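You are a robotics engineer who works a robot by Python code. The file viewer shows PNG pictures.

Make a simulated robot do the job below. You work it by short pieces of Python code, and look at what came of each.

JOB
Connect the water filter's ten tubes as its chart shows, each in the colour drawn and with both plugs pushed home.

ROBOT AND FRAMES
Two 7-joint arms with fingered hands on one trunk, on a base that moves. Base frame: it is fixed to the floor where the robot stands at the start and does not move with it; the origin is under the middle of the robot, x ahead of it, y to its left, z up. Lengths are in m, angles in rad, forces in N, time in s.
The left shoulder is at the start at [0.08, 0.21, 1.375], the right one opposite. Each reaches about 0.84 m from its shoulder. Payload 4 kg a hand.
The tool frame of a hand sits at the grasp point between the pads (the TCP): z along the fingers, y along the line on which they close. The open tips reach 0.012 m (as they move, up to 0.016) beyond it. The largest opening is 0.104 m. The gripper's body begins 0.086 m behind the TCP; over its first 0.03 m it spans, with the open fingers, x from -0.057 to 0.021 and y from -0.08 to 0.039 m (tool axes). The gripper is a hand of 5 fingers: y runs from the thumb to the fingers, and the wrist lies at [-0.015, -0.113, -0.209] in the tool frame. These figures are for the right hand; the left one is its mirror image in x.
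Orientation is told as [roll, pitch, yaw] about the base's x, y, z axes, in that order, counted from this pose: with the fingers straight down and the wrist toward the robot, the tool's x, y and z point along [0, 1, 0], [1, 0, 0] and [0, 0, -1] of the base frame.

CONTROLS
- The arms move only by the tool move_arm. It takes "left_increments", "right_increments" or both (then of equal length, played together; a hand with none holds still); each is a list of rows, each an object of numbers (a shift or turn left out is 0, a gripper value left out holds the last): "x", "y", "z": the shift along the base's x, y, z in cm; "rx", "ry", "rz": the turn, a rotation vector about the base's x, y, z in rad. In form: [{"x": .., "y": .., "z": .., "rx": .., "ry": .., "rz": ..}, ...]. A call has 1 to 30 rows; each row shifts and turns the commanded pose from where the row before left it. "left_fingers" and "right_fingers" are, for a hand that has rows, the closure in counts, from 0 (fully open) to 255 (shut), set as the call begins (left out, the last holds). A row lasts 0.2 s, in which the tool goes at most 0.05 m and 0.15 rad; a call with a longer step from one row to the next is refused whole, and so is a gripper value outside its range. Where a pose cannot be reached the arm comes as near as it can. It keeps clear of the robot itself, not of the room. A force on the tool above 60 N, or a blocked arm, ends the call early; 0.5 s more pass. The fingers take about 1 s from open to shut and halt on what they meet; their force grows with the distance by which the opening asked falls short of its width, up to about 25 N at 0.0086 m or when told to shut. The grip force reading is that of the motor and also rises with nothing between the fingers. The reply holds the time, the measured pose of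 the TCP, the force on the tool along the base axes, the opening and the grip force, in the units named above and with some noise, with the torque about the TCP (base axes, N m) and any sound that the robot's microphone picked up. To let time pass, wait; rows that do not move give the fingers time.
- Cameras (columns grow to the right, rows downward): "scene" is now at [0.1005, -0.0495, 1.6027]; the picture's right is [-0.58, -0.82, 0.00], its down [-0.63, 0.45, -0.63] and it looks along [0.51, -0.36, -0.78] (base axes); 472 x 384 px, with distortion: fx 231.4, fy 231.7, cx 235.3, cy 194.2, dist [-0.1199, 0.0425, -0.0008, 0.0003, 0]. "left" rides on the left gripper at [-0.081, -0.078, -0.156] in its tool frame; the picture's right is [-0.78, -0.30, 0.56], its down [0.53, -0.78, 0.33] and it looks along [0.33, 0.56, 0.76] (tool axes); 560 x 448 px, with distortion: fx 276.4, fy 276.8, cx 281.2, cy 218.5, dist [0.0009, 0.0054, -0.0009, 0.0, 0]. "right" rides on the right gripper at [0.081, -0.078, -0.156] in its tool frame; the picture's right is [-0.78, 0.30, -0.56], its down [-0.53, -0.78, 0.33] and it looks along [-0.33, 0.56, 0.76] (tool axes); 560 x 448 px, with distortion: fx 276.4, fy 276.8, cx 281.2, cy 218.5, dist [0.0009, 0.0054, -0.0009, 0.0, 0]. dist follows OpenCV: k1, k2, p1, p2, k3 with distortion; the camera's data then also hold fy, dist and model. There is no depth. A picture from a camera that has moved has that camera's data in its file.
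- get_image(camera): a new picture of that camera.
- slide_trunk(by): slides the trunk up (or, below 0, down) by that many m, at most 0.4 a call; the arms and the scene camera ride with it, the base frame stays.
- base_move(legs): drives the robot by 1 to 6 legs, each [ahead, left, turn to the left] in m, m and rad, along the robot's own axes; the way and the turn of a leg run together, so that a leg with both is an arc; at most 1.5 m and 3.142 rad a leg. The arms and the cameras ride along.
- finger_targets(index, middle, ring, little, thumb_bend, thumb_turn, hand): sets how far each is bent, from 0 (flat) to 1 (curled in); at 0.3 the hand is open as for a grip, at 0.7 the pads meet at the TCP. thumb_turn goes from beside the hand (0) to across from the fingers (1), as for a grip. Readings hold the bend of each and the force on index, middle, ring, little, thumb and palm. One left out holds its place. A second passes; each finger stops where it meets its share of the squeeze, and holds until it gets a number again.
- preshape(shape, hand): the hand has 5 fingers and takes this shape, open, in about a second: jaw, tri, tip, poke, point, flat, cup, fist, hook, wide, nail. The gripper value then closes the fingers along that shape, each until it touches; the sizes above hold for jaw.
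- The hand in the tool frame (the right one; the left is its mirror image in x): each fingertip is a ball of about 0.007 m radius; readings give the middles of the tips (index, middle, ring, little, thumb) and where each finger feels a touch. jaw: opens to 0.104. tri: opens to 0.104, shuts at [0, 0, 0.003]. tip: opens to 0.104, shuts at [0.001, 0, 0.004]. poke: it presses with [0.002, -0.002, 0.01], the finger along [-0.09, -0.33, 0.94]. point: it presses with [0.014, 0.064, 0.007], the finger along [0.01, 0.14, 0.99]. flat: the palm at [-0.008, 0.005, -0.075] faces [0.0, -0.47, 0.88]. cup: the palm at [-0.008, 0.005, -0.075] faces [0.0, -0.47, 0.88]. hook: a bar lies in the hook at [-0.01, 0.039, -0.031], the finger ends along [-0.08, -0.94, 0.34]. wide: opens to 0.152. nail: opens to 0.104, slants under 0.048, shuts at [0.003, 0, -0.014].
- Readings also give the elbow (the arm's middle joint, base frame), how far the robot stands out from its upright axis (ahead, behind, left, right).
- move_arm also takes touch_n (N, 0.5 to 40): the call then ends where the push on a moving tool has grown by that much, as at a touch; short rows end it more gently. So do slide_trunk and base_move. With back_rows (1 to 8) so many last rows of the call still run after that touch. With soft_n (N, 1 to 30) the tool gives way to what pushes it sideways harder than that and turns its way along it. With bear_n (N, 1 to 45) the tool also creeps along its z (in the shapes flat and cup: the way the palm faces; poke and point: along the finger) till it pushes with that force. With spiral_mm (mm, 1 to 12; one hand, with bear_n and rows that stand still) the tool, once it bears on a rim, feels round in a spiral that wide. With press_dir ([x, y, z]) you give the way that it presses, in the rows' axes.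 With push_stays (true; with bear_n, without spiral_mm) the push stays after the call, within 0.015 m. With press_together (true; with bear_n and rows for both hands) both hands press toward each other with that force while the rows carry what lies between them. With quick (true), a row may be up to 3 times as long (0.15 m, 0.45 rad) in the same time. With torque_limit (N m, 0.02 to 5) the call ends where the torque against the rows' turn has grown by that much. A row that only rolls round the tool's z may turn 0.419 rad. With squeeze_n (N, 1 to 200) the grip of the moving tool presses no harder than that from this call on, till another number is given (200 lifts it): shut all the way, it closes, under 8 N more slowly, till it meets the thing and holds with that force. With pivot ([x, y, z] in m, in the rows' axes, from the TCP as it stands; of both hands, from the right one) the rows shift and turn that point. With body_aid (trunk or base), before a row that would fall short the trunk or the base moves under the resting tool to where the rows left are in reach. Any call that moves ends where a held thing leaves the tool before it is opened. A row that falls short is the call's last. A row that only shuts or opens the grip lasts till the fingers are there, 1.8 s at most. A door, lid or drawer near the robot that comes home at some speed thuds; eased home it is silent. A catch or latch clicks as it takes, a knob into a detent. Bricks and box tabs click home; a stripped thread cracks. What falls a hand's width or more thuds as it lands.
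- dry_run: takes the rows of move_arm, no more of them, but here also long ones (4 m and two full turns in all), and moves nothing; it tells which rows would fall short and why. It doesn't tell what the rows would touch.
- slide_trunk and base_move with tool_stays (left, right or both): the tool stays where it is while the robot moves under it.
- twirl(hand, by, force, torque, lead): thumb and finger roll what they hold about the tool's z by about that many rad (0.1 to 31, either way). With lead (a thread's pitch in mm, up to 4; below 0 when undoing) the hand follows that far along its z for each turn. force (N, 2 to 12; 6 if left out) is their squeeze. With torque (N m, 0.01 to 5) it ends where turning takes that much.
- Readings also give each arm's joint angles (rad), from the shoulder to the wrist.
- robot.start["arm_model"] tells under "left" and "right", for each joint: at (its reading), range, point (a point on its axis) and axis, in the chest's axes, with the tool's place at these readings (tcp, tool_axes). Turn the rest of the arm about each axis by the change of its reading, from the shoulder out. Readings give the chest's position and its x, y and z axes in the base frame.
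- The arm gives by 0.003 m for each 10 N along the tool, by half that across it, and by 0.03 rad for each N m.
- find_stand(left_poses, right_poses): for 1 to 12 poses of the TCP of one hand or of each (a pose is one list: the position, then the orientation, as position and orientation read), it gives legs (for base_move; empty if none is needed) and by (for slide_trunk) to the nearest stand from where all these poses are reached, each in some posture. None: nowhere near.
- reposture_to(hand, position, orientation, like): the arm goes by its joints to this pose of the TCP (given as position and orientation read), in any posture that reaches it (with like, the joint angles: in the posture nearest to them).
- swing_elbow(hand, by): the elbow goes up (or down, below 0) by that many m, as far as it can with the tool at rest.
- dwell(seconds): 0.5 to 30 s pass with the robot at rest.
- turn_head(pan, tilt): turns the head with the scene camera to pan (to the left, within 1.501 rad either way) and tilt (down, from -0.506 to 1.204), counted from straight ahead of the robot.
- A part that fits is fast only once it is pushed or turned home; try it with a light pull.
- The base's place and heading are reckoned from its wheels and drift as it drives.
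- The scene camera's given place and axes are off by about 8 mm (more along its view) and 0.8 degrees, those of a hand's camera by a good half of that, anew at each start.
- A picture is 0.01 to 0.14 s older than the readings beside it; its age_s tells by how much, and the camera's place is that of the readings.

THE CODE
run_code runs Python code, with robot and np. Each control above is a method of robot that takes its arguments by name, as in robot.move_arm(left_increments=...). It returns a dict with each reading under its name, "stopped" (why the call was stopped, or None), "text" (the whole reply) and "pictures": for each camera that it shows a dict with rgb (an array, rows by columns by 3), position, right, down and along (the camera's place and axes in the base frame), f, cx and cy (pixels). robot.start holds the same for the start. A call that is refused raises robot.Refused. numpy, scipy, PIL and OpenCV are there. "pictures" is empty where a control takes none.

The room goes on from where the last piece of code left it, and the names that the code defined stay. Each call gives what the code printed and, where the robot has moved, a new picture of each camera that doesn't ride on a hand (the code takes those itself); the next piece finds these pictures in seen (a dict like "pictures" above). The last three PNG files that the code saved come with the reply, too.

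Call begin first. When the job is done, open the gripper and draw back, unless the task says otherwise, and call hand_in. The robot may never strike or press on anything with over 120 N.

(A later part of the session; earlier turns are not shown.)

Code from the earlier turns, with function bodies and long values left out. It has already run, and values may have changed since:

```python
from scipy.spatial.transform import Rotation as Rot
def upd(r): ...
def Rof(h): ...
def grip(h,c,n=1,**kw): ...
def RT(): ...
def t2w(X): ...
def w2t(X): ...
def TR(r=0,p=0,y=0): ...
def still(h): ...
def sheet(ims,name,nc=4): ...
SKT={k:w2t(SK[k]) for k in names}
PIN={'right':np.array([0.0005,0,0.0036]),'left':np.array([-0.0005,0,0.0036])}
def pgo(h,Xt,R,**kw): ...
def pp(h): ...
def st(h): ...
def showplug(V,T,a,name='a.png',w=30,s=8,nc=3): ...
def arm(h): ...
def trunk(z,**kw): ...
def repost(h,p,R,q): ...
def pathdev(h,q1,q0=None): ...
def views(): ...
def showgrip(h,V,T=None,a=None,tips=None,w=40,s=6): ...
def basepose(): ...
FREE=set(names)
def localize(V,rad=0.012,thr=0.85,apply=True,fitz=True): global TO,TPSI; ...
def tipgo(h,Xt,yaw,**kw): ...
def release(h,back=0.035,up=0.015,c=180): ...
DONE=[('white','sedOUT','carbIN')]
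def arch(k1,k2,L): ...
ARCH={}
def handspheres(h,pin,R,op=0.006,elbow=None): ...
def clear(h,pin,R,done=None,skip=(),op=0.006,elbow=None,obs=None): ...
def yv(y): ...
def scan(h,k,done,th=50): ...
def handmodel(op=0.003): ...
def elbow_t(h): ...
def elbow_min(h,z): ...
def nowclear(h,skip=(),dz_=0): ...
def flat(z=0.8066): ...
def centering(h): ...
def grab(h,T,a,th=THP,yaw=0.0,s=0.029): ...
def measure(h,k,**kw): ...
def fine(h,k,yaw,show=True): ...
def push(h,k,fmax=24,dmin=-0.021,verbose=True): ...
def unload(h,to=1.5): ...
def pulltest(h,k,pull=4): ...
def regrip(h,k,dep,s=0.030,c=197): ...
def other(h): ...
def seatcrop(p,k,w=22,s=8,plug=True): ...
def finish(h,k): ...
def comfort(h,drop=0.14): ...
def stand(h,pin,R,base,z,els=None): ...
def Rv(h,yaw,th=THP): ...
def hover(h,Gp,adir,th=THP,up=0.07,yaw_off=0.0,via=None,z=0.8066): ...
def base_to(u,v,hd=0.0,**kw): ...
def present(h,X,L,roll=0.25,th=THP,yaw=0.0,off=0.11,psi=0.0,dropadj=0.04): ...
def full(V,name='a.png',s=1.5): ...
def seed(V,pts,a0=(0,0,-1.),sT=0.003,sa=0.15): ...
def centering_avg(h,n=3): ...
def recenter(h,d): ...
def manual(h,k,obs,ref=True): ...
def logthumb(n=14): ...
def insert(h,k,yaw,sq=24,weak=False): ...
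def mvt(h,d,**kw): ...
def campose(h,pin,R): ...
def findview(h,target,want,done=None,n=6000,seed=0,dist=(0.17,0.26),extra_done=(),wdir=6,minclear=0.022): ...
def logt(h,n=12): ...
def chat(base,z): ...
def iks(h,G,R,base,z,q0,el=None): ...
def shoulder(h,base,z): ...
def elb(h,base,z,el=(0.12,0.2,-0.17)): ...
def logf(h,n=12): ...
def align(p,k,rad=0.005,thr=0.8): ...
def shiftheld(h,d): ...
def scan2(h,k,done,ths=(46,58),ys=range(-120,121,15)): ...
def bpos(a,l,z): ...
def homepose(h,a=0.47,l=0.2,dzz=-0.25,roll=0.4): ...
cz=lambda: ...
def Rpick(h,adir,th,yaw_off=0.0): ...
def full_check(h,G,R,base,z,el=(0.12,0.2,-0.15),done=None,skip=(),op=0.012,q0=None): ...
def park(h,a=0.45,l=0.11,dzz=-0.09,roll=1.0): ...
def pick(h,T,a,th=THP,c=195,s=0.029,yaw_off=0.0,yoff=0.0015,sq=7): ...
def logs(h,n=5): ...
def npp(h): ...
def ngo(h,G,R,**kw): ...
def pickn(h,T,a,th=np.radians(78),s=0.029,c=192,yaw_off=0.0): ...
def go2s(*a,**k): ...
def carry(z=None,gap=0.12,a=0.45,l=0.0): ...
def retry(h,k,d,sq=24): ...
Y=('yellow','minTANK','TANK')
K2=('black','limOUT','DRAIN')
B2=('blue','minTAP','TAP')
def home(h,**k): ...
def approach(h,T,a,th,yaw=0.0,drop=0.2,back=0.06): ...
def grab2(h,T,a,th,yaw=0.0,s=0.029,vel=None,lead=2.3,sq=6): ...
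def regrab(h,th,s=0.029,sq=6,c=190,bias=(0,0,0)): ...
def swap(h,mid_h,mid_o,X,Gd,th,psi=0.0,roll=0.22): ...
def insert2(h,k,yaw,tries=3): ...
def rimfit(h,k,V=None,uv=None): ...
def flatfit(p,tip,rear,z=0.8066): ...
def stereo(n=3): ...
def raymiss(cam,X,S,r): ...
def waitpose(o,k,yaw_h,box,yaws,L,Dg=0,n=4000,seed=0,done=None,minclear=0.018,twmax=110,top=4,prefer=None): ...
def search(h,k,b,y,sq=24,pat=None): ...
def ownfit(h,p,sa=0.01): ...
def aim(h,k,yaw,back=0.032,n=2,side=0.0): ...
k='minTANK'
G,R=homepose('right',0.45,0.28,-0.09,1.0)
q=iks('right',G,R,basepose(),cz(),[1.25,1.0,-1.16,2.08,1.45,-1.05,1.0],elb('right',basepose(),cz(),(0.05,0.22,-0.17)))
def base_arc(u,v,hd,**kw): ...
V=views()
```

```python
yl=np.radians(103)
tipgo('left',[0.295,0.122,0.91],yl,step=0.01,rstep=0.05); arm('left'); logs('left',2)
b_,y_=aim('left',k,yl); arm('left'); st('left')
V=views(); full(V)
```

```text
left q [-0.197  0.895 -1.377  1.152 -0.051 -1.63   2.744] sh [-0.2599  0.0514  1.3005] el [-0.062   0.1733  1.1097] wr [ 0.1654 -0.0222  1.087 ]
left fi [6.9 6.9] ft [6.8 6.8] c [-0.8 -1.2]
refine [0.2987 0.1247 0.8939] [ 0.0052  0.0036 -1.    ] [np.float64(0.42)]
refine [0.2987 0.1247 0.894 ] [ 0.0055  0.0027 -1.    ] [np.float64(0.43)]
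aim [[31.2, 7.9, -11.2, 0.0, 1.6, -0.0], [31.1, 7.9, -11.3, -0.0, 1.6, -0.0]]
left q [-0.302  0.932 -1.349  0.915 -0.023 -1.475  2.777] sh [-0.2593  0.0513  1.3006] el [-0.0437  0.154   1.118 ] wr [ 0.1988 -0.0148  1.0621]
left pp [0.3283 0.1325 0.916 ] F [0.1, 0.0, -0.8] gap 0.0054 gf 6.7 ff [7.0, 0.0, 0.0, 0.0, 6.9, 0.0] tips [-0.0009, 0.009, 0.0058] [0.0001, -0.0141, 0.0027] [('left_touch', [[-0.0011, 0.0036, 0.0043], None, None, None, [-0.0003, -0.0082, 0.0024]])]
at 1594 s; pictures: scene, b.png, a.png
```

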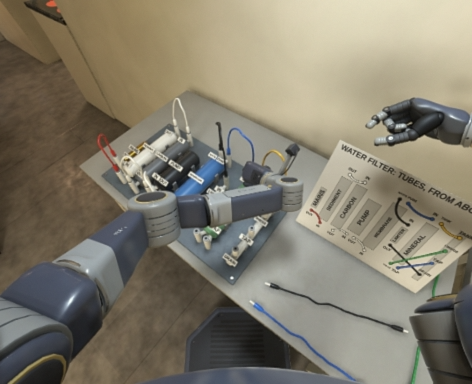

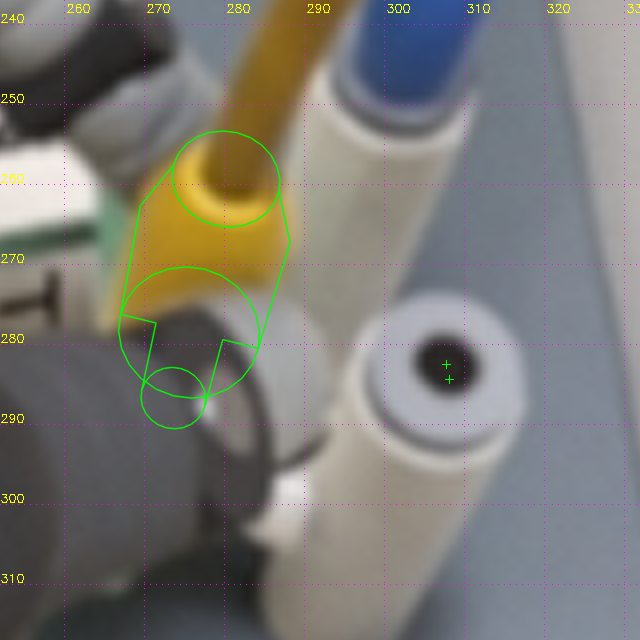

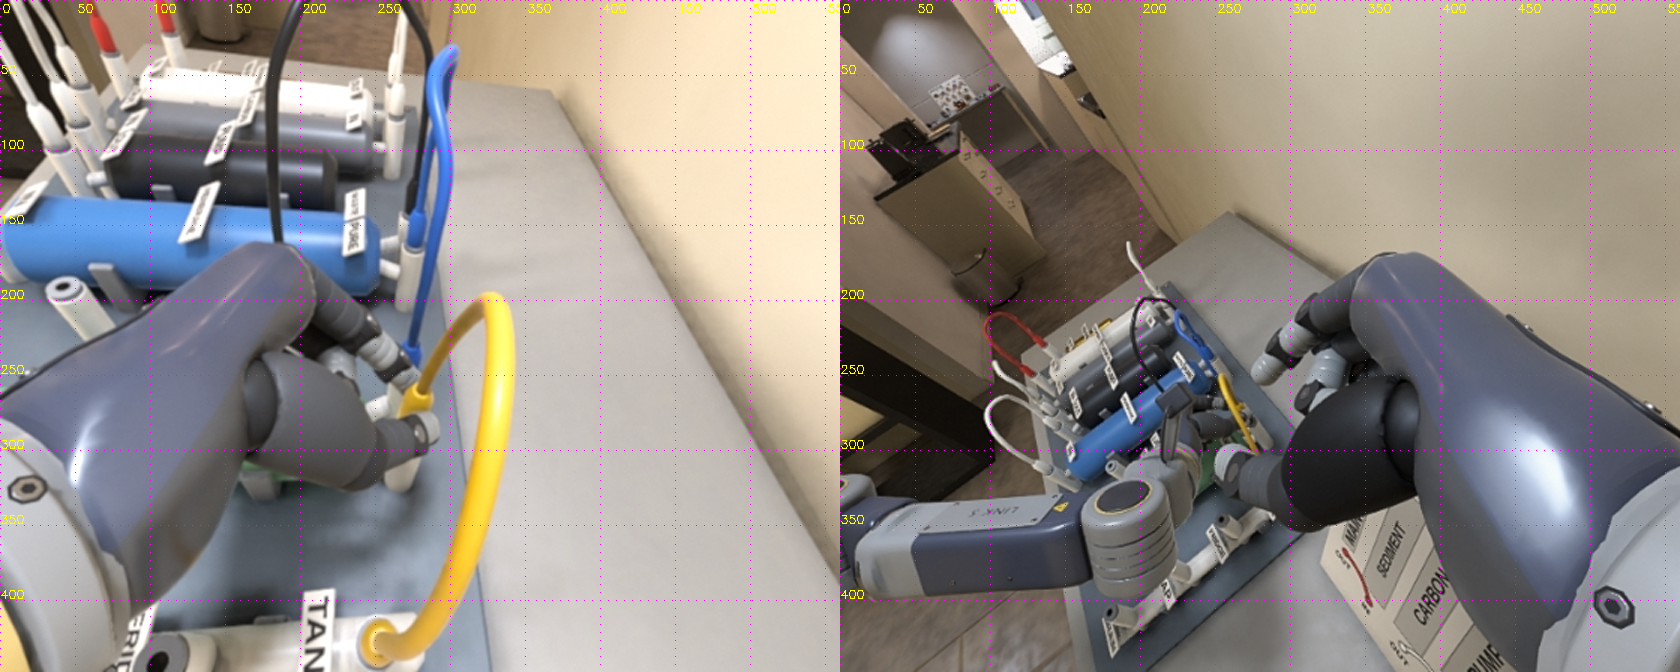

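```python
base_pat=[(0,0),(1.9,0),(-1.9,0),(0.9,1.6),(-0.9,1.6),(-0.9,-1.6),(0.9,-1.6),(3.7,0),(-3.7,0),(2.8,1.6),(2.8,-1.6),(-2.8,-1.6),(-2.8,1.6),(0,3.2),(0,-3.2)]
res=search('left',k,b_,y_,pat=[(x+1.2,y) for x,y in base_pat]); print('RESULT',res); st('left')
V=views(); sheet([seatcrop(p,k,w=26,s=9,plug=False) for p in V[:2]],'a.png',2)
```

```text
(1.2, 0) push minTANK deep 7.7/-0 5.8/0 4.6/0 2.6/-1 1.3/-1 -0.9/-0 -1.9/1 -2.1/2 -3.9/4 -5.3/3 -6.6/4 -7.1/6 | lat [2.  0.8] [0.2 1.4]
push minTANK snap -9.4/7 -9.8/9 -10.3/11 -10.5/12 -13.1/15 -15.0/12 heard: snap | lat [ 2.1 -0.9] [-3.1 -2. ]
pull minTANK F -6.9 moved mm 1.1 depth -13.3 
push minTANK force -13.8/-2 -14.7/2 -15.2/6 -13.9/8 -14.2/11 -15.5/13 | lat [0.4 0.5] [-1.7 -2.2]
RESULT snap
left pp [0.3299 0.133  0.8969] F [-1.1, -0.1, 1.2] gap 0.0037 gf 24.1 ff [24.0, 0.1, 0.1, 0.0, 24.2, 0.1] tips [-0.0008, 0.0079, 0.0053] [0.0006, -0.0129, 0.0014] [('left_touch', [[-0.0017, 0.0036, 0.0043], None, None, None, [-0.0015, -0.0079, 0.0028]])]
at 1613 s; pictures: scene, a.png
```

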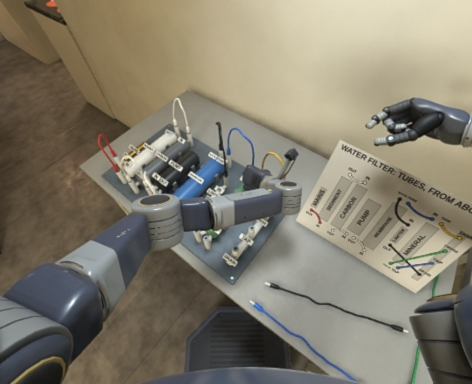

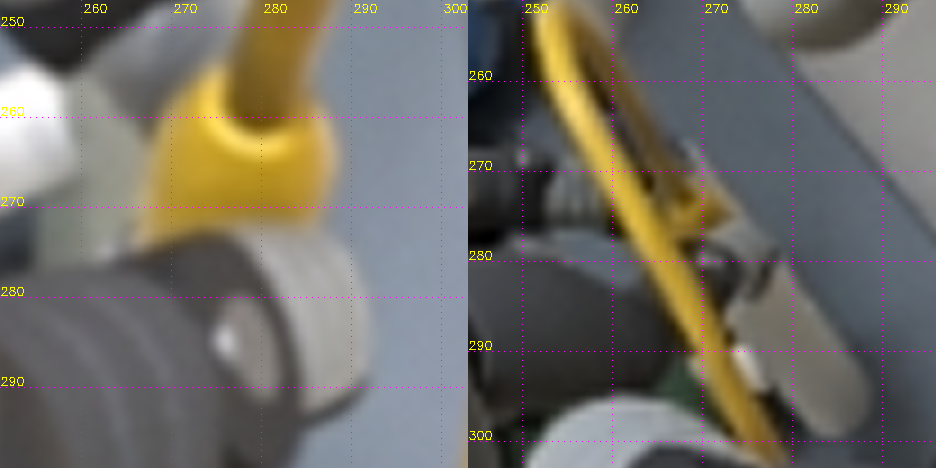

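```python
import inspect, types
names=[n for n,v in globals().items() if isinstance(v,types.FunctionType) and v.__module__==release.__module__]
print(names)
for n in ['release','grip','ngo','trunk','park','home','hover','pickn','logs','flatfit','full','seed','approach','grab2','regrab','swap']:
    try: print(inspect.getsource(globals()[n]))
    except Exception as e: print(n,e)
```

```text
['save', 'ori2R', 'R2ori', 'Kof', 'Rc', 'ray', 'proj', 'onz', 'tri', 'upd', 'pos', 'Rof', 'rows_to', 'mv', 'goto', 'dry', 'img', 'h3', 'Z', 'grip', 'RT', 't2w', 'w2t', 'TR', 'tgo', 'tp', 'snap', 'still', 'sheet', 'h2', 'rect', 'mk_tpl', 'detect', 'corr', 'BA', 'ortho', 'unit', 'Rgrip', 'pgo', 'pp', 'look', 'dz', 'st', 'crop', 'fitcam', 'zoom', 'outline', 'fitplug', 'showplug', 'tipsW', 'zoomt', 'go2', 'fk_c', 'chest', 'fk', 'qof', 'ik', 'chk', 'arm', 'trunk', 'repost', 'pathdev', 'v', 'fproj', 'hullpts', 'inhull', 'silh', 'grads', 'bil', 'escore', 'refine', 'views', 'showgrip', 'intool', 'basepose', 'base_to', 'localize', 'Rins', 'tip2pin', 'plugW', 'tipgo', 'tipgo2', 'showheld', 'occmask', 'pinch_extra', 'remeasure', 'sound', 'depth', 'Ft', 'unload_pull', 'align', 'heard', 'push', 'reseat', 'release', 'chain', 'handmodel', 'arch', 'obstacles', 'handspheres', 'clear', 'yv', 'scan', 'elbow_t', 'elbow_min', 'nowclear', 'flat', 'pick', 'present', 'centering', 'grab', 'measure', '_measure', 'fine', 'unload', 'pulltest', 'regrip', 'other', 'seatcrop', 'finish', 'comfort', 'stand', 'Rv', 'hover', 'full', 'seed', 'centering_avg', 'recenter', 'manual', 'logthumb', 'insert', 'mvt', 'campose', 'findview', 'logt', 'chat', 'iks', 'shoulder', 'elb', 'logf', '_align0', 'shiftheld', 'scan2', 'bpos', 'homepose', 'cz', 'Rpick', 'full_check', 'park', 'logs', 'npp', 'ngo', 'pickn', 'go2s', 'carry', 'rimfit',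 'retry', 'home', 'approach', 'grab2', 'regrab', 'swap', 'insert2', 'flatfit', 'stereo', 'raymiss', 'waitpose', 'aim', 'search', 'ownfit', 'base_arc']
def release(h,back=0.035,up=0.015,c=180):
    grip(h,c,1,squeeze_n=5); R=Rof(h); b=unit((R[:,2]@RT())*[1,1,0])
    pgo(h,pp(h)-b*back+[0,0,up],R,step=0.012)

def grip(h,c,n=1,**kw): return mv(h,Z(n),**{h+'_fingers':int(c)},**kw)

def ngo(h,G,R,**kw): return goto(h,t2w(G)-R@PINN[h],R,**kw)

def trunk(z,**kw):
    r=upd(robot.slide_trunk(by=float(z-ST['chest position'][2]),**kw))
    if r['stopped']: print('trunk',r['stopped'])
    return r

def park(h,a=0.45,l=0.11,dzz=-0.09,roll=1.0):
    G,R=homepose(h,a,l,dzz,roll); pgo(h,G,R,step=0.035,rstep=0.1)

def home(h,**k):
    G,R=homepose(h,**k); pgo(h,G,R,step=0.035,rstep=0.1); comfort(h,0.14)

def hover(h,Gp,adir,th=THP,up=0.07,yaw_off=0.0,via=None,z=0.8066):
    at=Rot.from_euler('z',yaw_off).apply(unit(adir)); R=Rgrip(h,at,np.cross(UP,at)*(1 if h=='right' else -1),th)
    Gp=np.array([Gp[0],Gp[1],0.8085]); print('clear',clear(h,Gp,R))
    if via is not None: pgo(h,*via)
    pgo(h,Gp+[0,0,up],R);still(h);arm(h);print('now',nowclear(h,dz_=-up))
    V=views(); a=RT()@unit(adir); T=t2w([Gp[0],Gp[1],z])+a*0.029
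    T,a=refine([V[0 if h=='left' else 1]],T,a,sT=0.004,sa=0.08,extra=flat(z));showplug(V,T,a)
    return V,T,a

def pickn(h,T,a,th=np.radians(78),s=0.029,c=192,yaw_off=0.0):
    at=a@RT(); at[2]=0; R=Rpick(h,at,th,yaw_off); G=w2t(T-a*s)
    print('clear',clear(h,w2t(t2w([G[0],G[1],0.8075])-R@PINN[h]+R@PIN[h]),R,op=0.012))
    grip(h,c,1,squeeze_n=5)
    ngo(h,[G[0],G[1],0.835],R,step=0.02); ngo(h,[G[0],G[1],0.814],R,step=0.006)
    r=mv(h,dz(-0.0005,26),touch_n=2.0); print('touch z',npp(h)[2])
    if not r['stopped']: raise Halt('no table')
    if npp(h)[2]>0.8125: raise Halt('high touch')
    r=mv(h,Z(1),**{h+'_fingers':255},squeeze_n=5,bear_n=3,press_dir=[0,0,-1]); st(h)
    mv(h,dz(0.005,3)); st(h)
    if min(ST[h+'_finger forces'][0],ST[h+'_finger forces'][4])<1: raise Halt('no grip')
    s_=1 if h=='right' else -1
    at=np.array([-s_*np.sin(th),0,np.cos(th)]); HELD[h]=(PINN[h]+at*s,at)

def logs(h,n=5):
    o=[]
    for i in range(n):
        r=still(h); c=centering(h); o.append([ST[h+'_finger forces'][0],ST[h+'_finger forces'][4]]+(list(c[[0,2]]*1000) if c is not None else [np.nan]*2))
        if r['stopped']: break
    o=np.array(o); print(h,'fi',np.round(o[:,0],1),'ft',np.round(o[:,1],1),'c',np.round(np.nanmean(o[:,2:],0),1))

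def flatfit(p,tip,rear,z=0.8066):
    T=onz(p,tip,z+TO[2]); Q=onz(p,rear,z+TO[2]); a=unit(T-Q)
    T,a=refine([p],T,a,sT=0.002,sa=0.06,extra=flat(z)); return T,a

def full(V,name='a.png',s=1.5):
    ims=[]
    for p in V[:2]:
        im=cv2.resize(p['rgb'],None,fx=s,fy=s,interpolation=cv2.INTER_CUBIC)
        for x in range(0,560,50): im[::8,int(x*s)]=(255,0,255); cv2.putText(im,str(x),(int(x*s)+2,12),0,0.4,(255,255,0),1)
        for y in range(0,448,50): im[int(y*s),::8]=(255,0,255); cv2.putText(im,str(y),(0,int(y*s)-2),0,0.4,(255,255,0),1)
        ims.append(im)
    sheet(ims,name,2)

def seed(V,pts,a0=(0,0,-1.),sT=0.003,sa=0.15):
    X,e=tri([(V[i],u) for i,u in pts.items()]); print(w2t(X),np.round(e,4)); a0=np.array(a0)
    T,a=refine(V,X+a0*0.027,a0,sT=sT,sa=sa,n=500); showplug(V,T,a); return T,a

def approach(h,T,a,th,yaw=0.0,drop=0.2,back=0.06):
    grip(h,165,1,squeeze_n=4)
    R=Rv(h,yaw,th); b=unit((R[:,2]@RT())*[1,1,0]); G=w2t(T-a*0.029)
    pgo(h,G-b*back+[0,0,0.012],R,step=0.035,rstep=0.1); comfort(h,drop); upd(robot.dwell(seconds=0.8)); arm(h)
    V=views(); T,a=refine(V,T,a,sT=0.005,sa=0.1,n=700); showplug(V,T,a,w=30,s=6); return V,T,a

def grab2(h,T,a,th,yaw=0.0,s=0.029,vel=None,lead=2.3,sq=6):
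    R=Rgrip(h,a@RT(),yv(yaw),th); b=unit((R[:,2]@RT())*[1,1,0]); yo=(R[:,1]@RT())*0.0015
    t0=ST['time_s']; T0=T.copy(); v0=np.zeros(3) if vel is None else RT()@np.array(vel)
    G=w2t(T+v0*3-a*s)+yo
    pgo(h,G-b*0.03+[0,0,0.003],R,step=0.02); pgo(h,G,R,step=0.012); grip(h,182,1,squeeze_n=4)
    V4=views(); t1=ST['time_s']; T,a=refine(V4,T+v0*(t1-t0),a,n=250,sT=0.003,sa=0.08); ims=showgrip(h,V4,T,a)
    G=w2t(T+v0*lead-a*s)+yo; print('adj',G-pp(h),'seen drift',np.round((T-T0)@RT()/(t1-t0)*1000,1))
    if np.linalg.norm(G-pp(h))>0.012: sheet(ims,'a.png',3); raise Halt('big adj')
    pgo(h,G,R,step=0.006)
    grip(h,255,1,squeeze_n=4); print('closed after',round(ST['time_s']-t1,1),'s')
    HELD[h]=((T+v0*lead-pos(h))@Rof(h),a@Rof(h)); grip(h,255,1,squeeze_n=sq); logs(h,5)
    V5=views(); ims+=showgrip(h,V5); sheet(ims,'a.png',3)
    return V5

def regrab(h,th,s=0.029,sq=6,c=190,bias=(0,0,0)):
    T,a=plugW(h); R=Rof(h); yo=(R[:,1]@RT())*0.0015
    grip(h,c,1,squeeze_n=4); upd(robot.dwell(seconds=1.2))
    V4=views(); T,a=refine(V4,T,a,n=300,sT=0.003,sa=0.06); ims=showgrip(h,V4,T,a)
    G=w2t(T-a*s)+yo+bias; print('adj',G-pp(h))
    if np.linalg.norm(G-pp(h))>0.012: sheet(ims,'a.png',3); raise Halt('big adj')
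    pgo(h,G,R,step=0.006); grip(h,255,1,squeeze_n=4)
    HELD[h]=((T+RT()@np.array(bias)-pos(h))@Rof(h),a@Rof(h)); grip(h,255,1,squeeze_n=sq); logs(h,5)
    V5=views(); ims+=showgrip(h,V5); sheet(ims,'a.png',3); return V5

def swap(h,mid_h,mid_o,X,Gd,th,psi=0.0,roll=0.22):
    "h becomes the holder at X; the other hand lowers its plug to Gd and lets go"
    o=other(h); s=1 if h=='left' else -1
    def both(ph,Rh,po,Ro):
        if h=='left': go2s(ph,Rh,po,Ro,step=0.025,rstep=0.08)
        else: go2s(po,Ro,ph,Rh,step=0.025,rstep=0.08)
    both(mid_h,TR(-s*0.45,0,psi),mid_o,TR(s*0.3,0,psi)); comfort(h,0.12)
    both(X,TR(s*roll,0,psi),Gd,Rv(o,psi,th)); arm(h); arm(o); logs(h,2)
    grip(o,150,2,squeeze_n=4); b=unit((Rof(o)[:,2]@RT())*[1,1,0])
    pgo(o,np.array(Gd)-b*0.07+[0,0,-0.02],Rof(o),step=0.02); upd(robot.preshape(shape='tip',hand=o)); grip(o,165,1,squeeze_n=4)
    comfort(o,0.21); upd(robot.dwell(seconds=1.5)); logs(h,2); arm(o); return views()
at 1613 s; pictures: none, as the robot has not moved
```

```python
release('left',back=0.045,up=0.02,c=198); st('left')
FREE.discard('minTANK'); DONE.append(Y)
print(nowclear('left'), pp('left')); arm('left')
V=views(); full(V)
```

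```text
left pp [0.2852 0.1223 0.9179] F [0.0, -0.2, -0.2] gap 0.0226 gf 0.0 ff [0.0, 0.0, 0.0, 0.1, 0.0, 0.0] tips [0.0002, 0.0189, 0.004] [0.0, -0.019, 0.0026] [('left_touch', [[-0.0017, 0.0036, 0.0043], None, None, None, [-0.0015, -0.0079, 0.0028]])]
Traceback (most recent call last):
  File "code241", line 3, in <module>
    print(nowclear('left'), pp('left')); arm('left')
          ~~~~~~~~^^^^^^^^
  File "code63", line 5, in nowclear
    def nowclear(h,skip=(),dz_=0): return clear(h,pp(h)+[0,0,dz_],Rof(h),skip=skip,elbow=elbow_t(h)+[0,0,dz_*0.5])
                                          ~~~~~^^^^^^^^^^^^^^^^^^^^^^^^^^^^^^^^^^^^^^^^^^^^^^^^^^^^^^^^^^^^^^^^^^^
  File "code57", line 48, in clear
    X,r,tg=handspheres(h,pin,R,op,elbow); O,ot=obs or obstacles(DONE if done is None else done,skip)
                                                      ~~~~~~~~~^^^^^^^^^^^^^^^^^^^^^^^^^^^^^^^^^^^^^
  File "code57", line 30, in obstacles
    if k not in skip: add([SKT[k]-[0,0,z] for z in np.arange(0.008,0.08,0.008)],0.0095,k)
                           ~~~^^^
KeyError: 'save'
at 1616 s; pictures: scene
```

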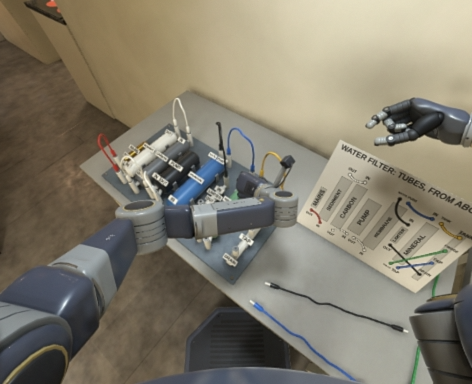

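```python
names=list(SKT.keys()); print(names, len(names)); print(DONE, FREE)
print(nowclear('left'), pp('left')); arm('left')
V=views(); full(V)
```

```text
['mainsOUT', 'sedIN', 'carbOUT', 'pumpIN', 'pumpOUT', 'memIN', 'minFR', 'minTAP', 'sedOUT', 'carbIN', 'memW', 'memP', 'minIN', 'minTANK', 'limIN', 'limOUT', 'TANK', 'FRIDGE', 'TAP', 'DRAIN'] 20
[('white', 'sedOUT', 'carbIN'), ('white', 'pumpOUT', 'memIN'), ('white', 'carbOUT', 'pumpIN'), ('red', 'mainsOUT', 'sedIN'), ('blue', 'memP', 'minIN'), ('black', 'memW', 'limIN'), ('yellow', 'minTANK', 'TANK')] {'minTAP', 'limOUT', 'TAP', 'minFR', 'FRIDGE', 'DRAIN'}
(0.036, 'thumb', 'plug minTANK') [0.2852 0.1223 0.9179]
left q [-0.19   0.855 -1.41   1.133 -0.079 -1.595  2.794] sh [-0.26    0.052   1.3007] el [-0.0696  0.172   1.1013] wr [ 0.1561 -0.0229  1.0634]
at 1616 s; pictures: a.png
```

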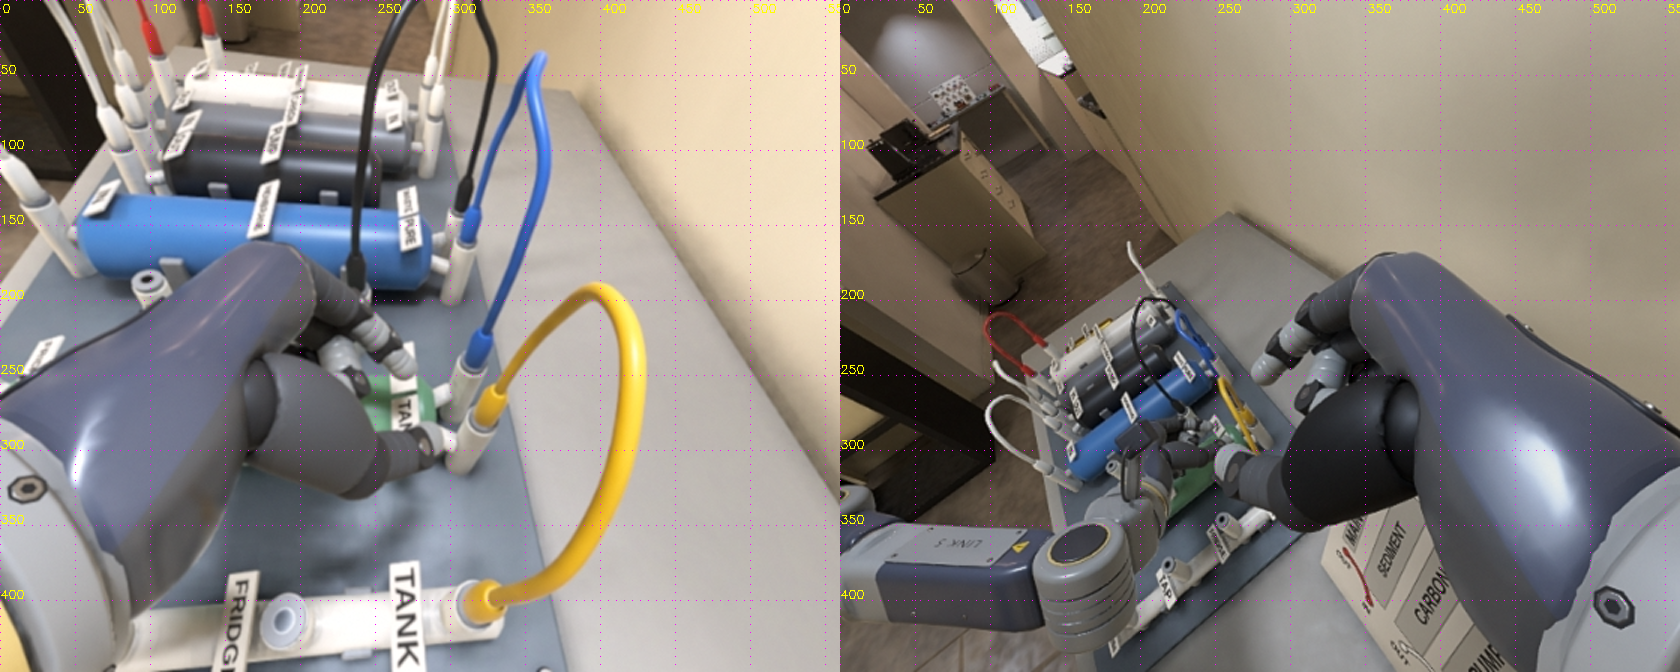

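```python
R=Rof('left'); pgo('left',[0.245,0.105,0.99],R,step=0.02); print(nowclear('left'))
trunk(1.44); print(nowclear('left'),pp('left'),pp('right')); arm('left'); arm('right')
home('left'); arm('left'); print(pp('left'))
```

```text
(0.06, 'thumb', 'arch minTANK')
(0.119, 'thumb', 'arch minTANK') [0.2457 0.1072 1.1265] [ 0.3341 -0.1059  1.3463]
left q [-0.124  0.815 -1.326  1.459 -0.162 -1.852  2.646] sh [-0.2582  0.0516  1.4386] el [-0.0839  0.1789  1.2292] wr [ 0.1174 -0.0402  1.2727]
right q [ 1.573  1.208 -1.192  1.726  2.04  -1.169  0.377] sh [ 0.0008 -0.2789  1.4383] el [ 0.1569 -0.5094  1.3247] wr [ 0.3575 -0.3235  1.4495]
left q [ 1.344  1.133 -1.541  2.     1.073 -1.037  0.763] sh [-0.2599  0.052   1.4403] el [-0.3929  0.2894  1.3124] wr [-0.1     0.2871  1.3802]
[0.0503 0.2819 1.1898]
at 1624 s; pictures: scene
```

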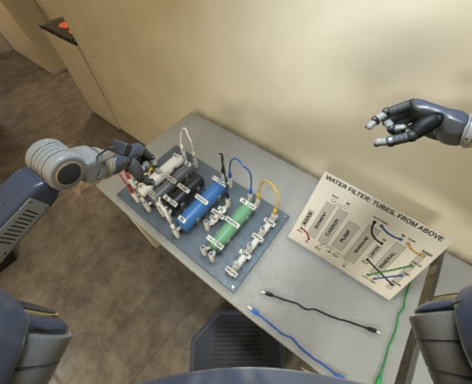

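```python
ys=range(-105,121,15)
print(ARCH.keys())
print('--- K2 first'); 
for h,k in [('left','limOUT'),('right','DRAIN')]: scan2(h,k,DONE,ths=(46,),ys=ys)
print('--- B2 after K2')
for h,k in [('left','minTAP'),('right','TAP')]: scan2(h,k,DONE+[K2],ths=(46,56),ys=ys)
print('--- B2 first')
for h,k in [('left','minTAP'),('right','TAP')]: scan2(h,k,DONE,ths=(46,56),ys=ys)
print('--- K2 after B2'); 
for h,k in [('left','limOUT'),('right','DRAIN')]: scan2(h,k,DONE+[B2],ths=(46,),ys=ys)
print('--- G1 last'); 
for h,k in [('left','minFR'),('right','FRIDGE')]: scan2(h,k,DONE+[B2,K2],ths=(46,56),ys=ys)
```

```text
dict_keys([])
--- K2 first
left limOUT 46 -105:-51(wri/a.memW) -90:-8(wri/a.memW) -75:12 -60:22 -45:14 -30:0(wri/a.carbOUT) -15:-31(wri/a.carbOUT) 0:-39(wri/a.pumpOUT) 15:-26(wri/a.pumpOUT) 30:-30(wri/a.pumpOUT) 45:-12(pal/a.pumpOUT) 60:2(pal/a.pumpOUT) 75:8(cur/a.pumpOUT) 90:28 105:31 120:23
right DRAIN 46 -105:45 -90:50 -75:54 -60:58 -45:54 -30:51 -15:48 0:44 15:43 30:35 45:20 60:8(cur/TAP) 75:7(cur/TAP) 90:8(cur/TAP) 105:17 120:6(wri/a.minTANK)
--- B2 after K2
left minTAP 46 -105:0(wri/a.memW) -90:5(wri/a.memW) -75:-18(wri/a.limOUT) -60:-31(wri/a.limOUT) -45:-22(wri/a.pumpOUT) -30:-37(wri/a.pumpOUT) -15:2(wri/a.pumpOUT) 0:15 15:16 30:17 45:19 60:15 75:14 90:13 105:13 120:15
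left minTAP 56 -105:-15(wri/a.memW) -90:-22(wri/a.memW) -75:-7(wri/a.limOUT) -60:-30(wri/a.limOUT) -45:-16(wri/a.pumpOUT) -30:-41(wri/a.pumpOUT) -15:-16(wri/a.pumpOUT) 0:8(cur/minFR) 15:9 30:11 45:15 60:14 75:13 90:13 105:13 120:16
right TAP 46 -105:-23(pal/a.limOUT) -90:-18(pal/a.limOUT) -75:-17(thu/a.limOUT) -60:-17(thu/a.limOUT) -45:-1(thu/a.limOUT) -30:14 -15:27 0:37 15:43 30:35 45:21 60:8(cur/FRIDGE) 75:7(cur/FRIDGE) 90:8(cur/FRIDGE) 105:5(wri/a.minTANK) 120:-24(wri/a.minTANK)
right TAP 56 -105:-18(pal/a.limOUT) -90:-15(pal/a.limOUT) -75:-13(thu/a.limOUT) -60:-17(thu/a.limOUT) -45:0(thu/a.limOUT) -30:14 -15:28 0:38 15:42 30:31 45:15 60:-1(cur/FRIDGE) 75:-2(cur/FRIDGE) 90:-4(wri/chart) 105:-17(wri/chart) 120:-37(wri/a.minTANK)
--- B2 first
left minTAP 46 -105:0(wri/a.memW) -90:5(wri/a.memW) -75:12 -60:14 -45:-22(wri/a.pumpOUT) -30:-37(wri/a.pumpOUT) -15:2(wri/a.pumpOUT) 0:15 15:16 30:17 45:19 60:15 75:14 90:13 105:13 120:15
left minTAP 56 -105:-15(wri/a.memW) -90:-22(wri/a.memW) -75:3(cur/filter) -60:2(cur/filter) -45:-16(wri/a.pumpOUT) -30:-41(wri/a.pumpOUT) -15:-16(wri/a.pumpOUT) 0:8(cur/minFR) 15:9 30:11 45:15 60:14 75:13 90:13 105:13 120:16
right TAP 46 -105:7(cur/DRAIN) -90:8(cur/DRAIN) -75:17 -60:31 -45:38 -30:39 -15:42 0:44 15:43 30:35 45:21 60:8(cur/FRIDGE) 75:7(cur/FRIDGE) 90:8(cur/FRIDGE) 105:5(wri/a.minTANK) 120:-24(wri/a.minTANK)
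right TAP 56 -105:-2(cur/DRAIN) -90:0(cur/DRAIN) -75:9 -60:25 -45:30 -30:34 -15:39 0:44 15:42 30:31 45:15 60:-1(cur/FRIDGE) 75:-2(cur/FRIDGE) 90:-4(wri/chart) 105:-17(wri/chart) 120:-37(wri/a.minTANK)
--- K2 after B2
left limOUT 46 -105:-51(wri/a.memW) -90:-8(wri/a.memW) -75:12 -60:22 -45:14 -30:0(wri/a.carbOUT) -15:-31(wri/a.carbOUT) 0:-39(wri/a.pumpOUT) 15:-26(wri/a.pumpOUT) 30:-30(wri/a.pumpOUT) 45:-12(pal/a.pumpOUT) 60:2(pal/a.pumpOUT) 75:8(cur/a.pumpOUT) 90:26 105:-5(wri/a.minTAP) 120:-30(wri/a.minTAP)
right DRAIN 46 -105:18 -90:33 -75:46 -60:53 -45:53 -30:49 -15:42 0:37 15:31 30:24 45:13 60:-3(cur/p.TAP) 75:-20(pal/a.minTAP) 90:-22(pal/a.minTAP) 105:-14(pal/a.minTAP) 120:-23(thu/a.minTAP)
--- G1 last
left minFR 46 -105:-18(wri/a.memW) -90:-17(thu/a.limOUT) -75:-21(wri/a.limOUT) -60:-16(pal/a.limOUT) -45:-24(wri/a.pumpOUT) -30:-41(wri/a.pumpOUT) -15:-20(wri/a.pumpOUT) 0:1(pal/a.pumpOUT) 15:16 30:18 45:13 60:9 75:5(thu/p.minTAP) 90:0(thu/p.minTAP) 105:-6(thu/p.minTAP) 120:-7(thu/p.minTAP)
left minFR 56 -105:-45(wri/a.memW) -90:-9(thu/a.limOUT) -75:-18(thu/a.limOUT) -60:-18(pal/a.limOUT) -45:-19(wri/a.pumpOUT) -30:-40(wri/a.pumpOUT) -15:-35(wri/a.pumpOUT) 0:-9(wri/a.pumpOUT) 15:9 30:15 45:13 60:9 75:5(thu/p.minTAP) 90:1(thu/p.minTAP) 105:-6(thu/p.minTAP) 120:-10(thu/p.minTAP)
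right FRIDGE 46 -105:-44(wri/a.limOUT) -90:-32(wri/a.limOUT) -75:-41(wri/a.limOUT) -60:-17(thu/a.minTAP) -45:-1(thu/a.minTAP) -30:14 -15:27 0:37 15:31 30:25 45:14 60:-3(cur/p.TANK) 75:-18(pal/a.minTANK) 90:-40(wri/chart) 105:-42(wri/chart) 120:-22(thu/a.minTANK)
right FRIDGE 56 -105:-25(wri/a.limOUT) -90:-32(wri/a.minTAP) -75:-30(wri/a.limOUT) -60:-17(thu/a.minTAP) -45:0(thu/a.minTAP) -30:14 -15:27 0:37 15:31 30:23 45:14 60:-4(cur/p.TANK) 75:-42(wri/chart) 90:-45(wri/chart) 105:-18(wri/chart) 120:-19(thu/a.minTANK)
at 1624 s; pictures: none, as the robot has not moved
```

```python
park('right',a=0.42,l=0.27,dzz=-0.12); arm('right')
base_to(-0.29,-0.27,0.0)
still('left'); V=views(); localize(V,rad=0.015); print(basepose(),pp('left'),pp('right')); full(V)
```

```text
right q [ 1.7    1.101 -1.255  1.833  1.995 -1.187  0.34 ] sh [-0.0015 -0.2787  1.4404] el [ 0.1172 -0.516   1.2993] wr [ 0.326  -0.338   1.4221]
base [-0.29  -0.27  -0.006]
loc n 7 d [ 0.0021 -0.0027  0.0005 -0.0073] med 0.19 max 0.84 TOz 0.0003
(np.float64(-0.28843734449052744), np.float64(-0.2718022055404603), np.float64(0.0014886369012149514)) [ 0.1776 -0.0707  1.1889] [ 0.1305 -0.5434  1.3186]
at 1629 s; pictures: scene, a.png
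```

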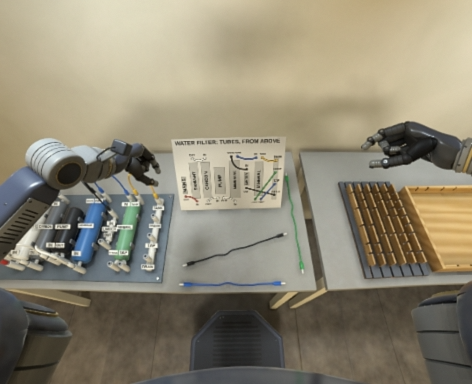

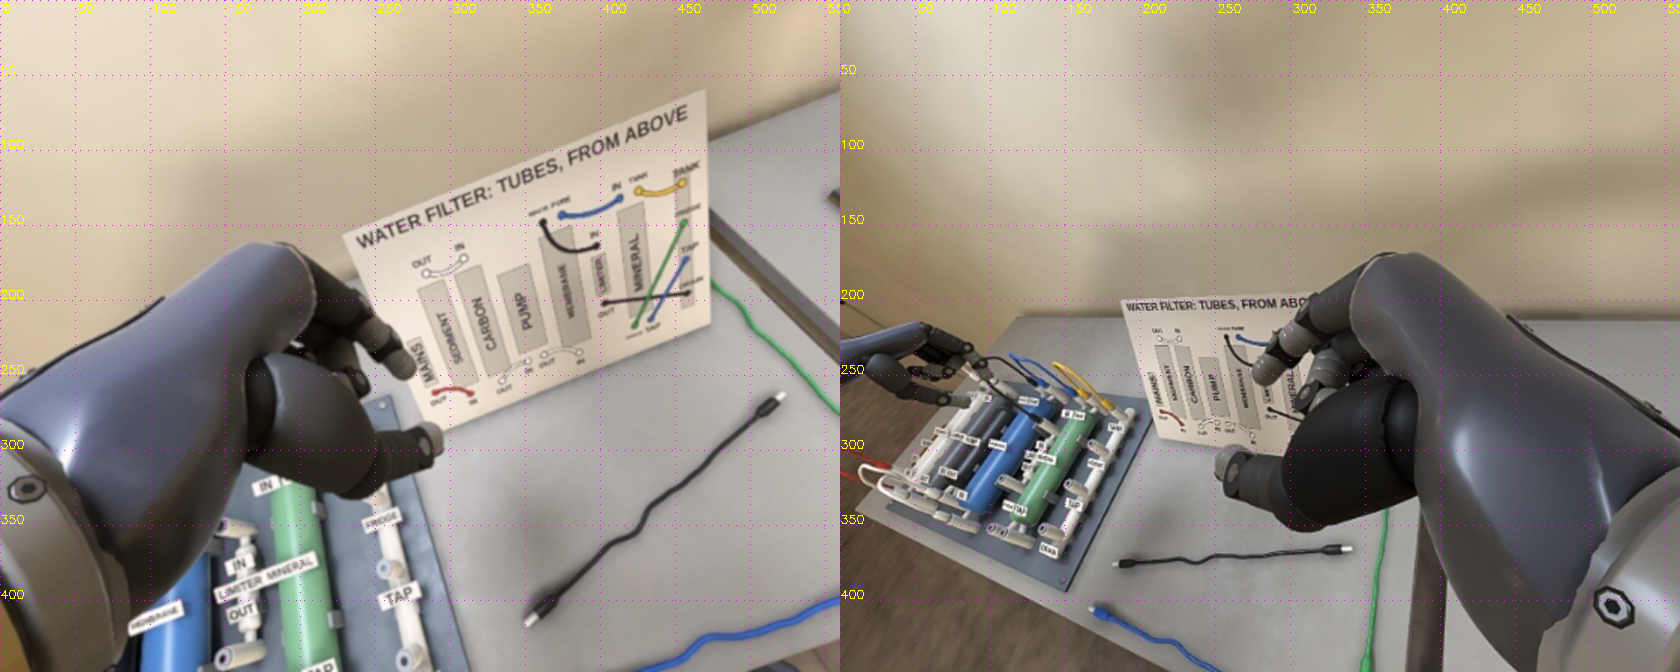

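```python
T,a=flatfit(V[0],(352,416),(368,398)); showplug(V,T,a); print(w2t(T),a@RT())
G=w2t(T-a*0.028); ad=a@RT(); ad[2]=0
for th in (78,85):
    R=Rpick('left',ad,np.radians(th))
    for z in (1.32,1.36): full_check('left',G,R,(-0.288,-0.272,0),z)
T2,a2=flatfit(V[0],(520,263),(503,275)); print(w2t(T2),a2@RT())
```

```text
refine [ 0.0605 -0.0757  0.8066] [-0.3441  0.9389 -0.0003] [np.float64(0.51)]
[ 0.0605 -0.0757  0.8066] [-0.3441  0.9389 -0.0003]
left [-0.29 -0.27  0.  ] 1.32 [ 0.8   0.8  -2.3   1.69  0.03 -1.52  1.83] e0.000 m0.27 el [-0.06  0.11  1.12] wr [-0.03 -0.17  1.02] (0.035, 'curl', 'table')
left [-0.29 -0.27  0.  ] 1.36 [ 0.76  0.76 -2.33  1.54  0.   -1.42  1.88] e0.000 m0.24 el [-0.06  0.1   1.15] wr [-0.03 -0.17  1.02] (0.035, 'curl', 'table')
left [-0.29 -0.27  0.  ] 1.32 [ 0.89  0.86 -2.38  1.74 -0.01 -1.39  1.93] e0.000 m0.18 el [-0.07  0.13  1.13] wr [-0.04 -0.14  1.02] (0.034, 'curl', 'table')
left [-0.29 -0.27  0.  ] 1.36 [ 0.85  0.81 -2.42  1.59 -0.05 -1.31  1.99] e0.000 m0.15 el [-0.07  0.12  1.16] wr [-0.04 -0.14  1.02] (0.034, 'curl', 'table')
refine [ 0.1823 -0.4715  0.8067] [ 0.2552 -0.9669  0.0015] [np.float64(0.57)]
[ 0.1823 -0.4715  0.8067] [ 0.2552 -0.9669  0.0015]
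at 1629 s; pictures: a.png
```

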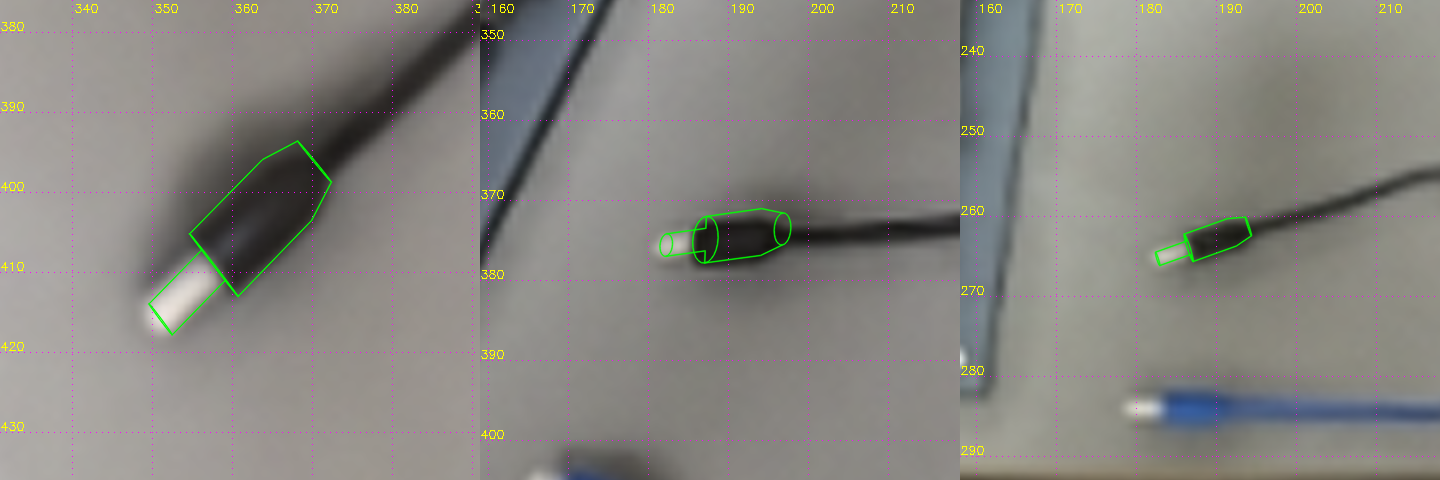

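```python
h='left'
upd(robot.preshape(shape='nail',hand=h)); grip(h,197,1,squeeze_n=5)
th=np.radians(78); R=Rpick(h,ad,th)
pgo(h,[0.08,-0.10,1.10],R,step=0.03,rstep=0.1); arm(h)
trunk(1.34); arm(h); print(nowclear(h))
V,T,a=hover(h,G[:2],ad,th,up=0.055)
print(w2t(T),a@RT())
```

```text
left q [ 0.785  0.956 -1.909  2.143  0.244 -1.934  1.569] sh [-0.2066 -0.0624  1.4431] el [-0.0437  0.1267  1.2755] wr [-0.0192 -0.1706  1.3134]
left q [ 0.787  0.963 -1.911  2.145  0.251 -1.93   1.573] sh [-0.2082 -0.0602  1.3375] el [-0.0448  0.13    1.1716] wr [-0.0207 -0.1675  1.2083]
(0.173, 'index', 'DRAIN')
clear (0.037, 'curl', 'table')
left q [ 0.852  0.836 -2.255  1.822  0.047 -1.602  1.745] sh [-0.2082 -0.0602  1.3373] el [-0.0676  0.1236  1.1455] wr [-0.0268 -0.1657  1.0746]
now (0.036, 'curl', 'table')
refine [ 0.0601 -0.0752  0.8066] [-0.2811  0.9597 -0.0009] [np.float64(0.52)]
[ 0.0601 -0.0752  0.8066] [-0.2811  0.9597 -0.0009]
at 1638 s; pictures: scene, a.png
```

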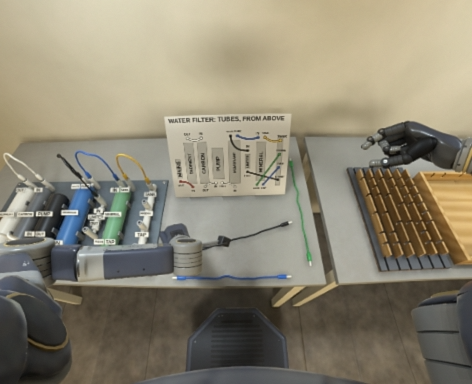

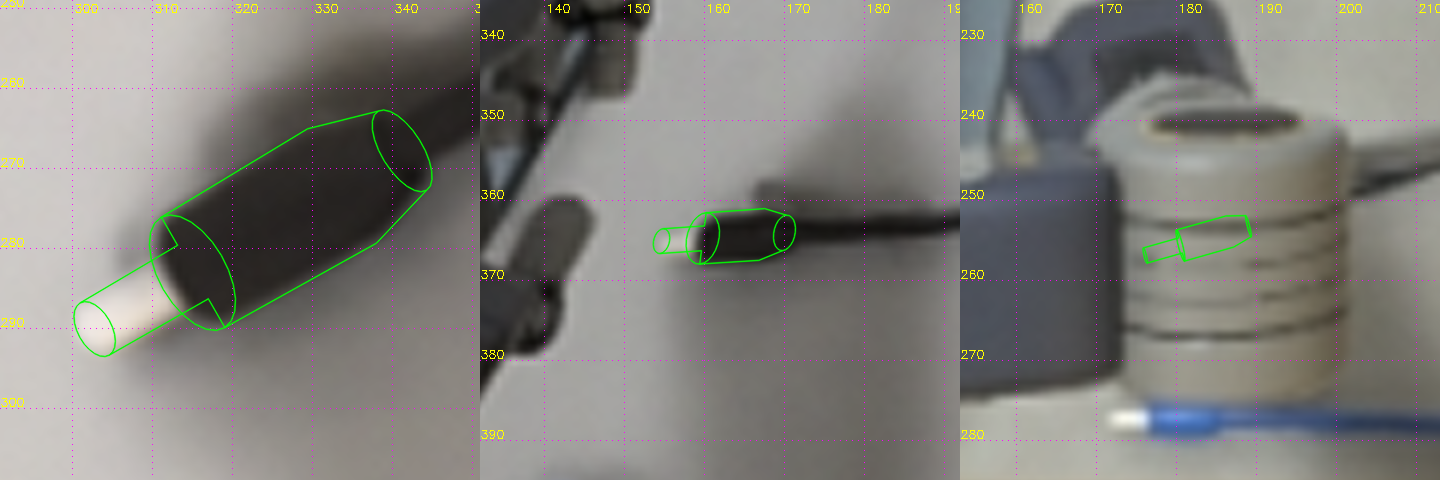

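```python
pickn(h,T,a,th,s=0.028,c=197)
grip(h,255,1,squeeze_n=9); logs(h,4)
V=views(); sheet(showgrip(h,V),'a.png',3)
```

```text
clear (0.019, 'curl', 'table')
STOPPED stopped in row 17 (left hand): the force on the tool changed by as much as was asked; the commanded pose now lies on the row's line, as far along as the tool got
touch z 0.8076227528013289
left pp [ 0.0661 -0.0959  0.7912] F [0.5, 0.1, 1.9] gap 0.0088 gf 4.1 ff [5.4, 0.1, 0.0, 0.0, 3.3, 0.1] tips [-0.0036, 0.0098, -0.0138] [-0.0032, -0.0142, -0.015] [('left_touch', [[-0.0056, 0.008, -0.0106], None, None, None, [-0.0035, -0.0075, -0.0147]])]
left pp [ 0.0645 -0.0963  0.8055] F [0.8, 0.2, 0.0] gap 0.0084 gf 2.9 ff [2.8, 0.0, 0.0, 0.0, 2.8, 0.0] tips [-0.003, 0.01, -0.0134] [-0.0032, -0.0142, -0.015] [('left_touch', [[-0.0036, 0.0052, -0.0137], None, None, None, [-0.0034, -0.0072, -0.0146]])]
left fi [3.3 3.3 3.3 3.2] ft [3.3 3.2 3.3 3.3] c [-0.1  0.6]
at 1649 s; pictures: scene, a.png
```

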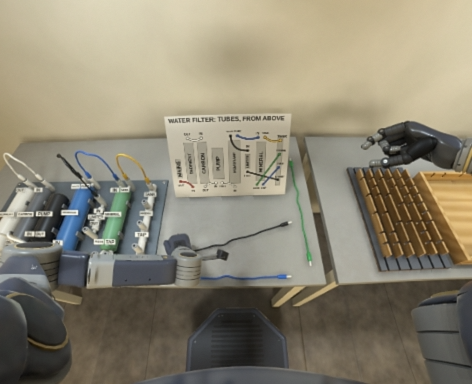

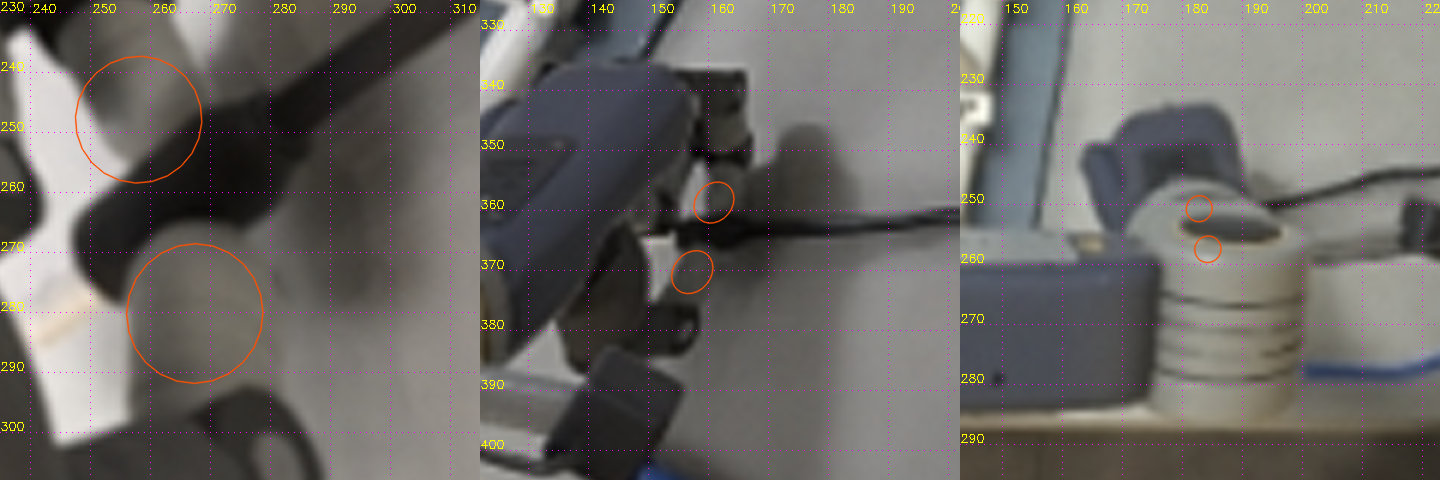

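```python
grip(h,255,1,squeeze_n=12); logs(h,4)
```

```text
left fi [4.8 4.8 4.8 4.8] ft [4.7 4.7 4.7 4.7] c [ 1.  -0.2]
at 1651 s; pictures: scene
```

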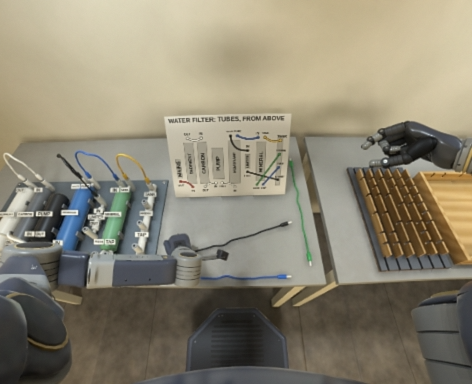

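```python
R=Rof(h)
ngo(h,[0.075,-0.13,0.87],R,step=0.012); ngo(h,[0.10,-0.19,0.98],R,step=0.02); logs(h,1)
trunk(1.455); logs(h,1); arm(h)
ngo(h,[0.13,-0.215,1.22],TR(0,-0.2,0),step=0.02,rstep=0.06); logs(h,1)
ngo(h,[0.14,-0.215,1.34],TR(0,-0.25,0),step=0.02,rstep=0.06); logs(h,2); arm(h)
```

```text
left fi [4.7] ft [4.7] c [ 0.2 -0.6]
left fi [4.8] ft [4.8] c [-0.2 -0.6]
left q [ 0.454  0.831 -1.77   1.89   0.175 -1.92   1.559] sh [-0.2082 -0.0614  1.4532] el [-0.0151  0.0543  1.2538] wr [-0.0041 -0.2441  1.2894]
left fi [5.6] ft [5.8] c [ 0.2 -0.9]
left fi [5.6 5.6] ft [5.7 5.6] c [-0.4 -0.8]
left q [ 0.407  1.361 -1.234  2.199  0.623 -1.955  1.367] sh [-0.2079 -0.0614  1.4554] el [0.0529 0.0712 1.3864] wr [-0.0192 -0.1972  1.5012]
at 1662 s; pictures: scene
```

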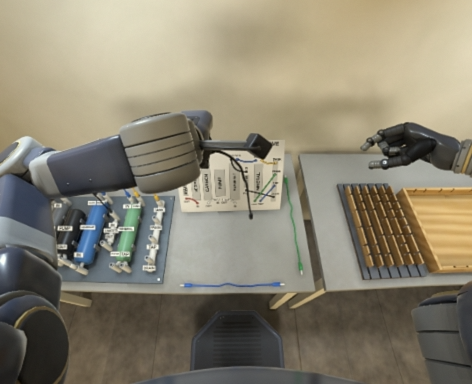

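```python
o='right'; thg=np.radians(46)
grip(o,165,1,squeeze_n=4)
pgo(o,[0.12,-0.44,1.04],Rv(o,0,thg),step=0.035,rstep=0.1); comfort(o,0.2); arm(o)
upd(robot.dwell(seconds=1.5)); logs('left',1); V=views(); full(V)
```

```text
right q [ 1.754  0.836 -2.149  1.688  1.628 -0.471 -0.073] sh [-0.2069 -0.481   1.4518] el [-0.2655 -0.7039  1.2588] wr [ 0.0051 -0.6027  1.1757]
left fi [4.8] ft [4.9] c [2.  1.1]
at 1670 s; pictures: scene, a.png
```

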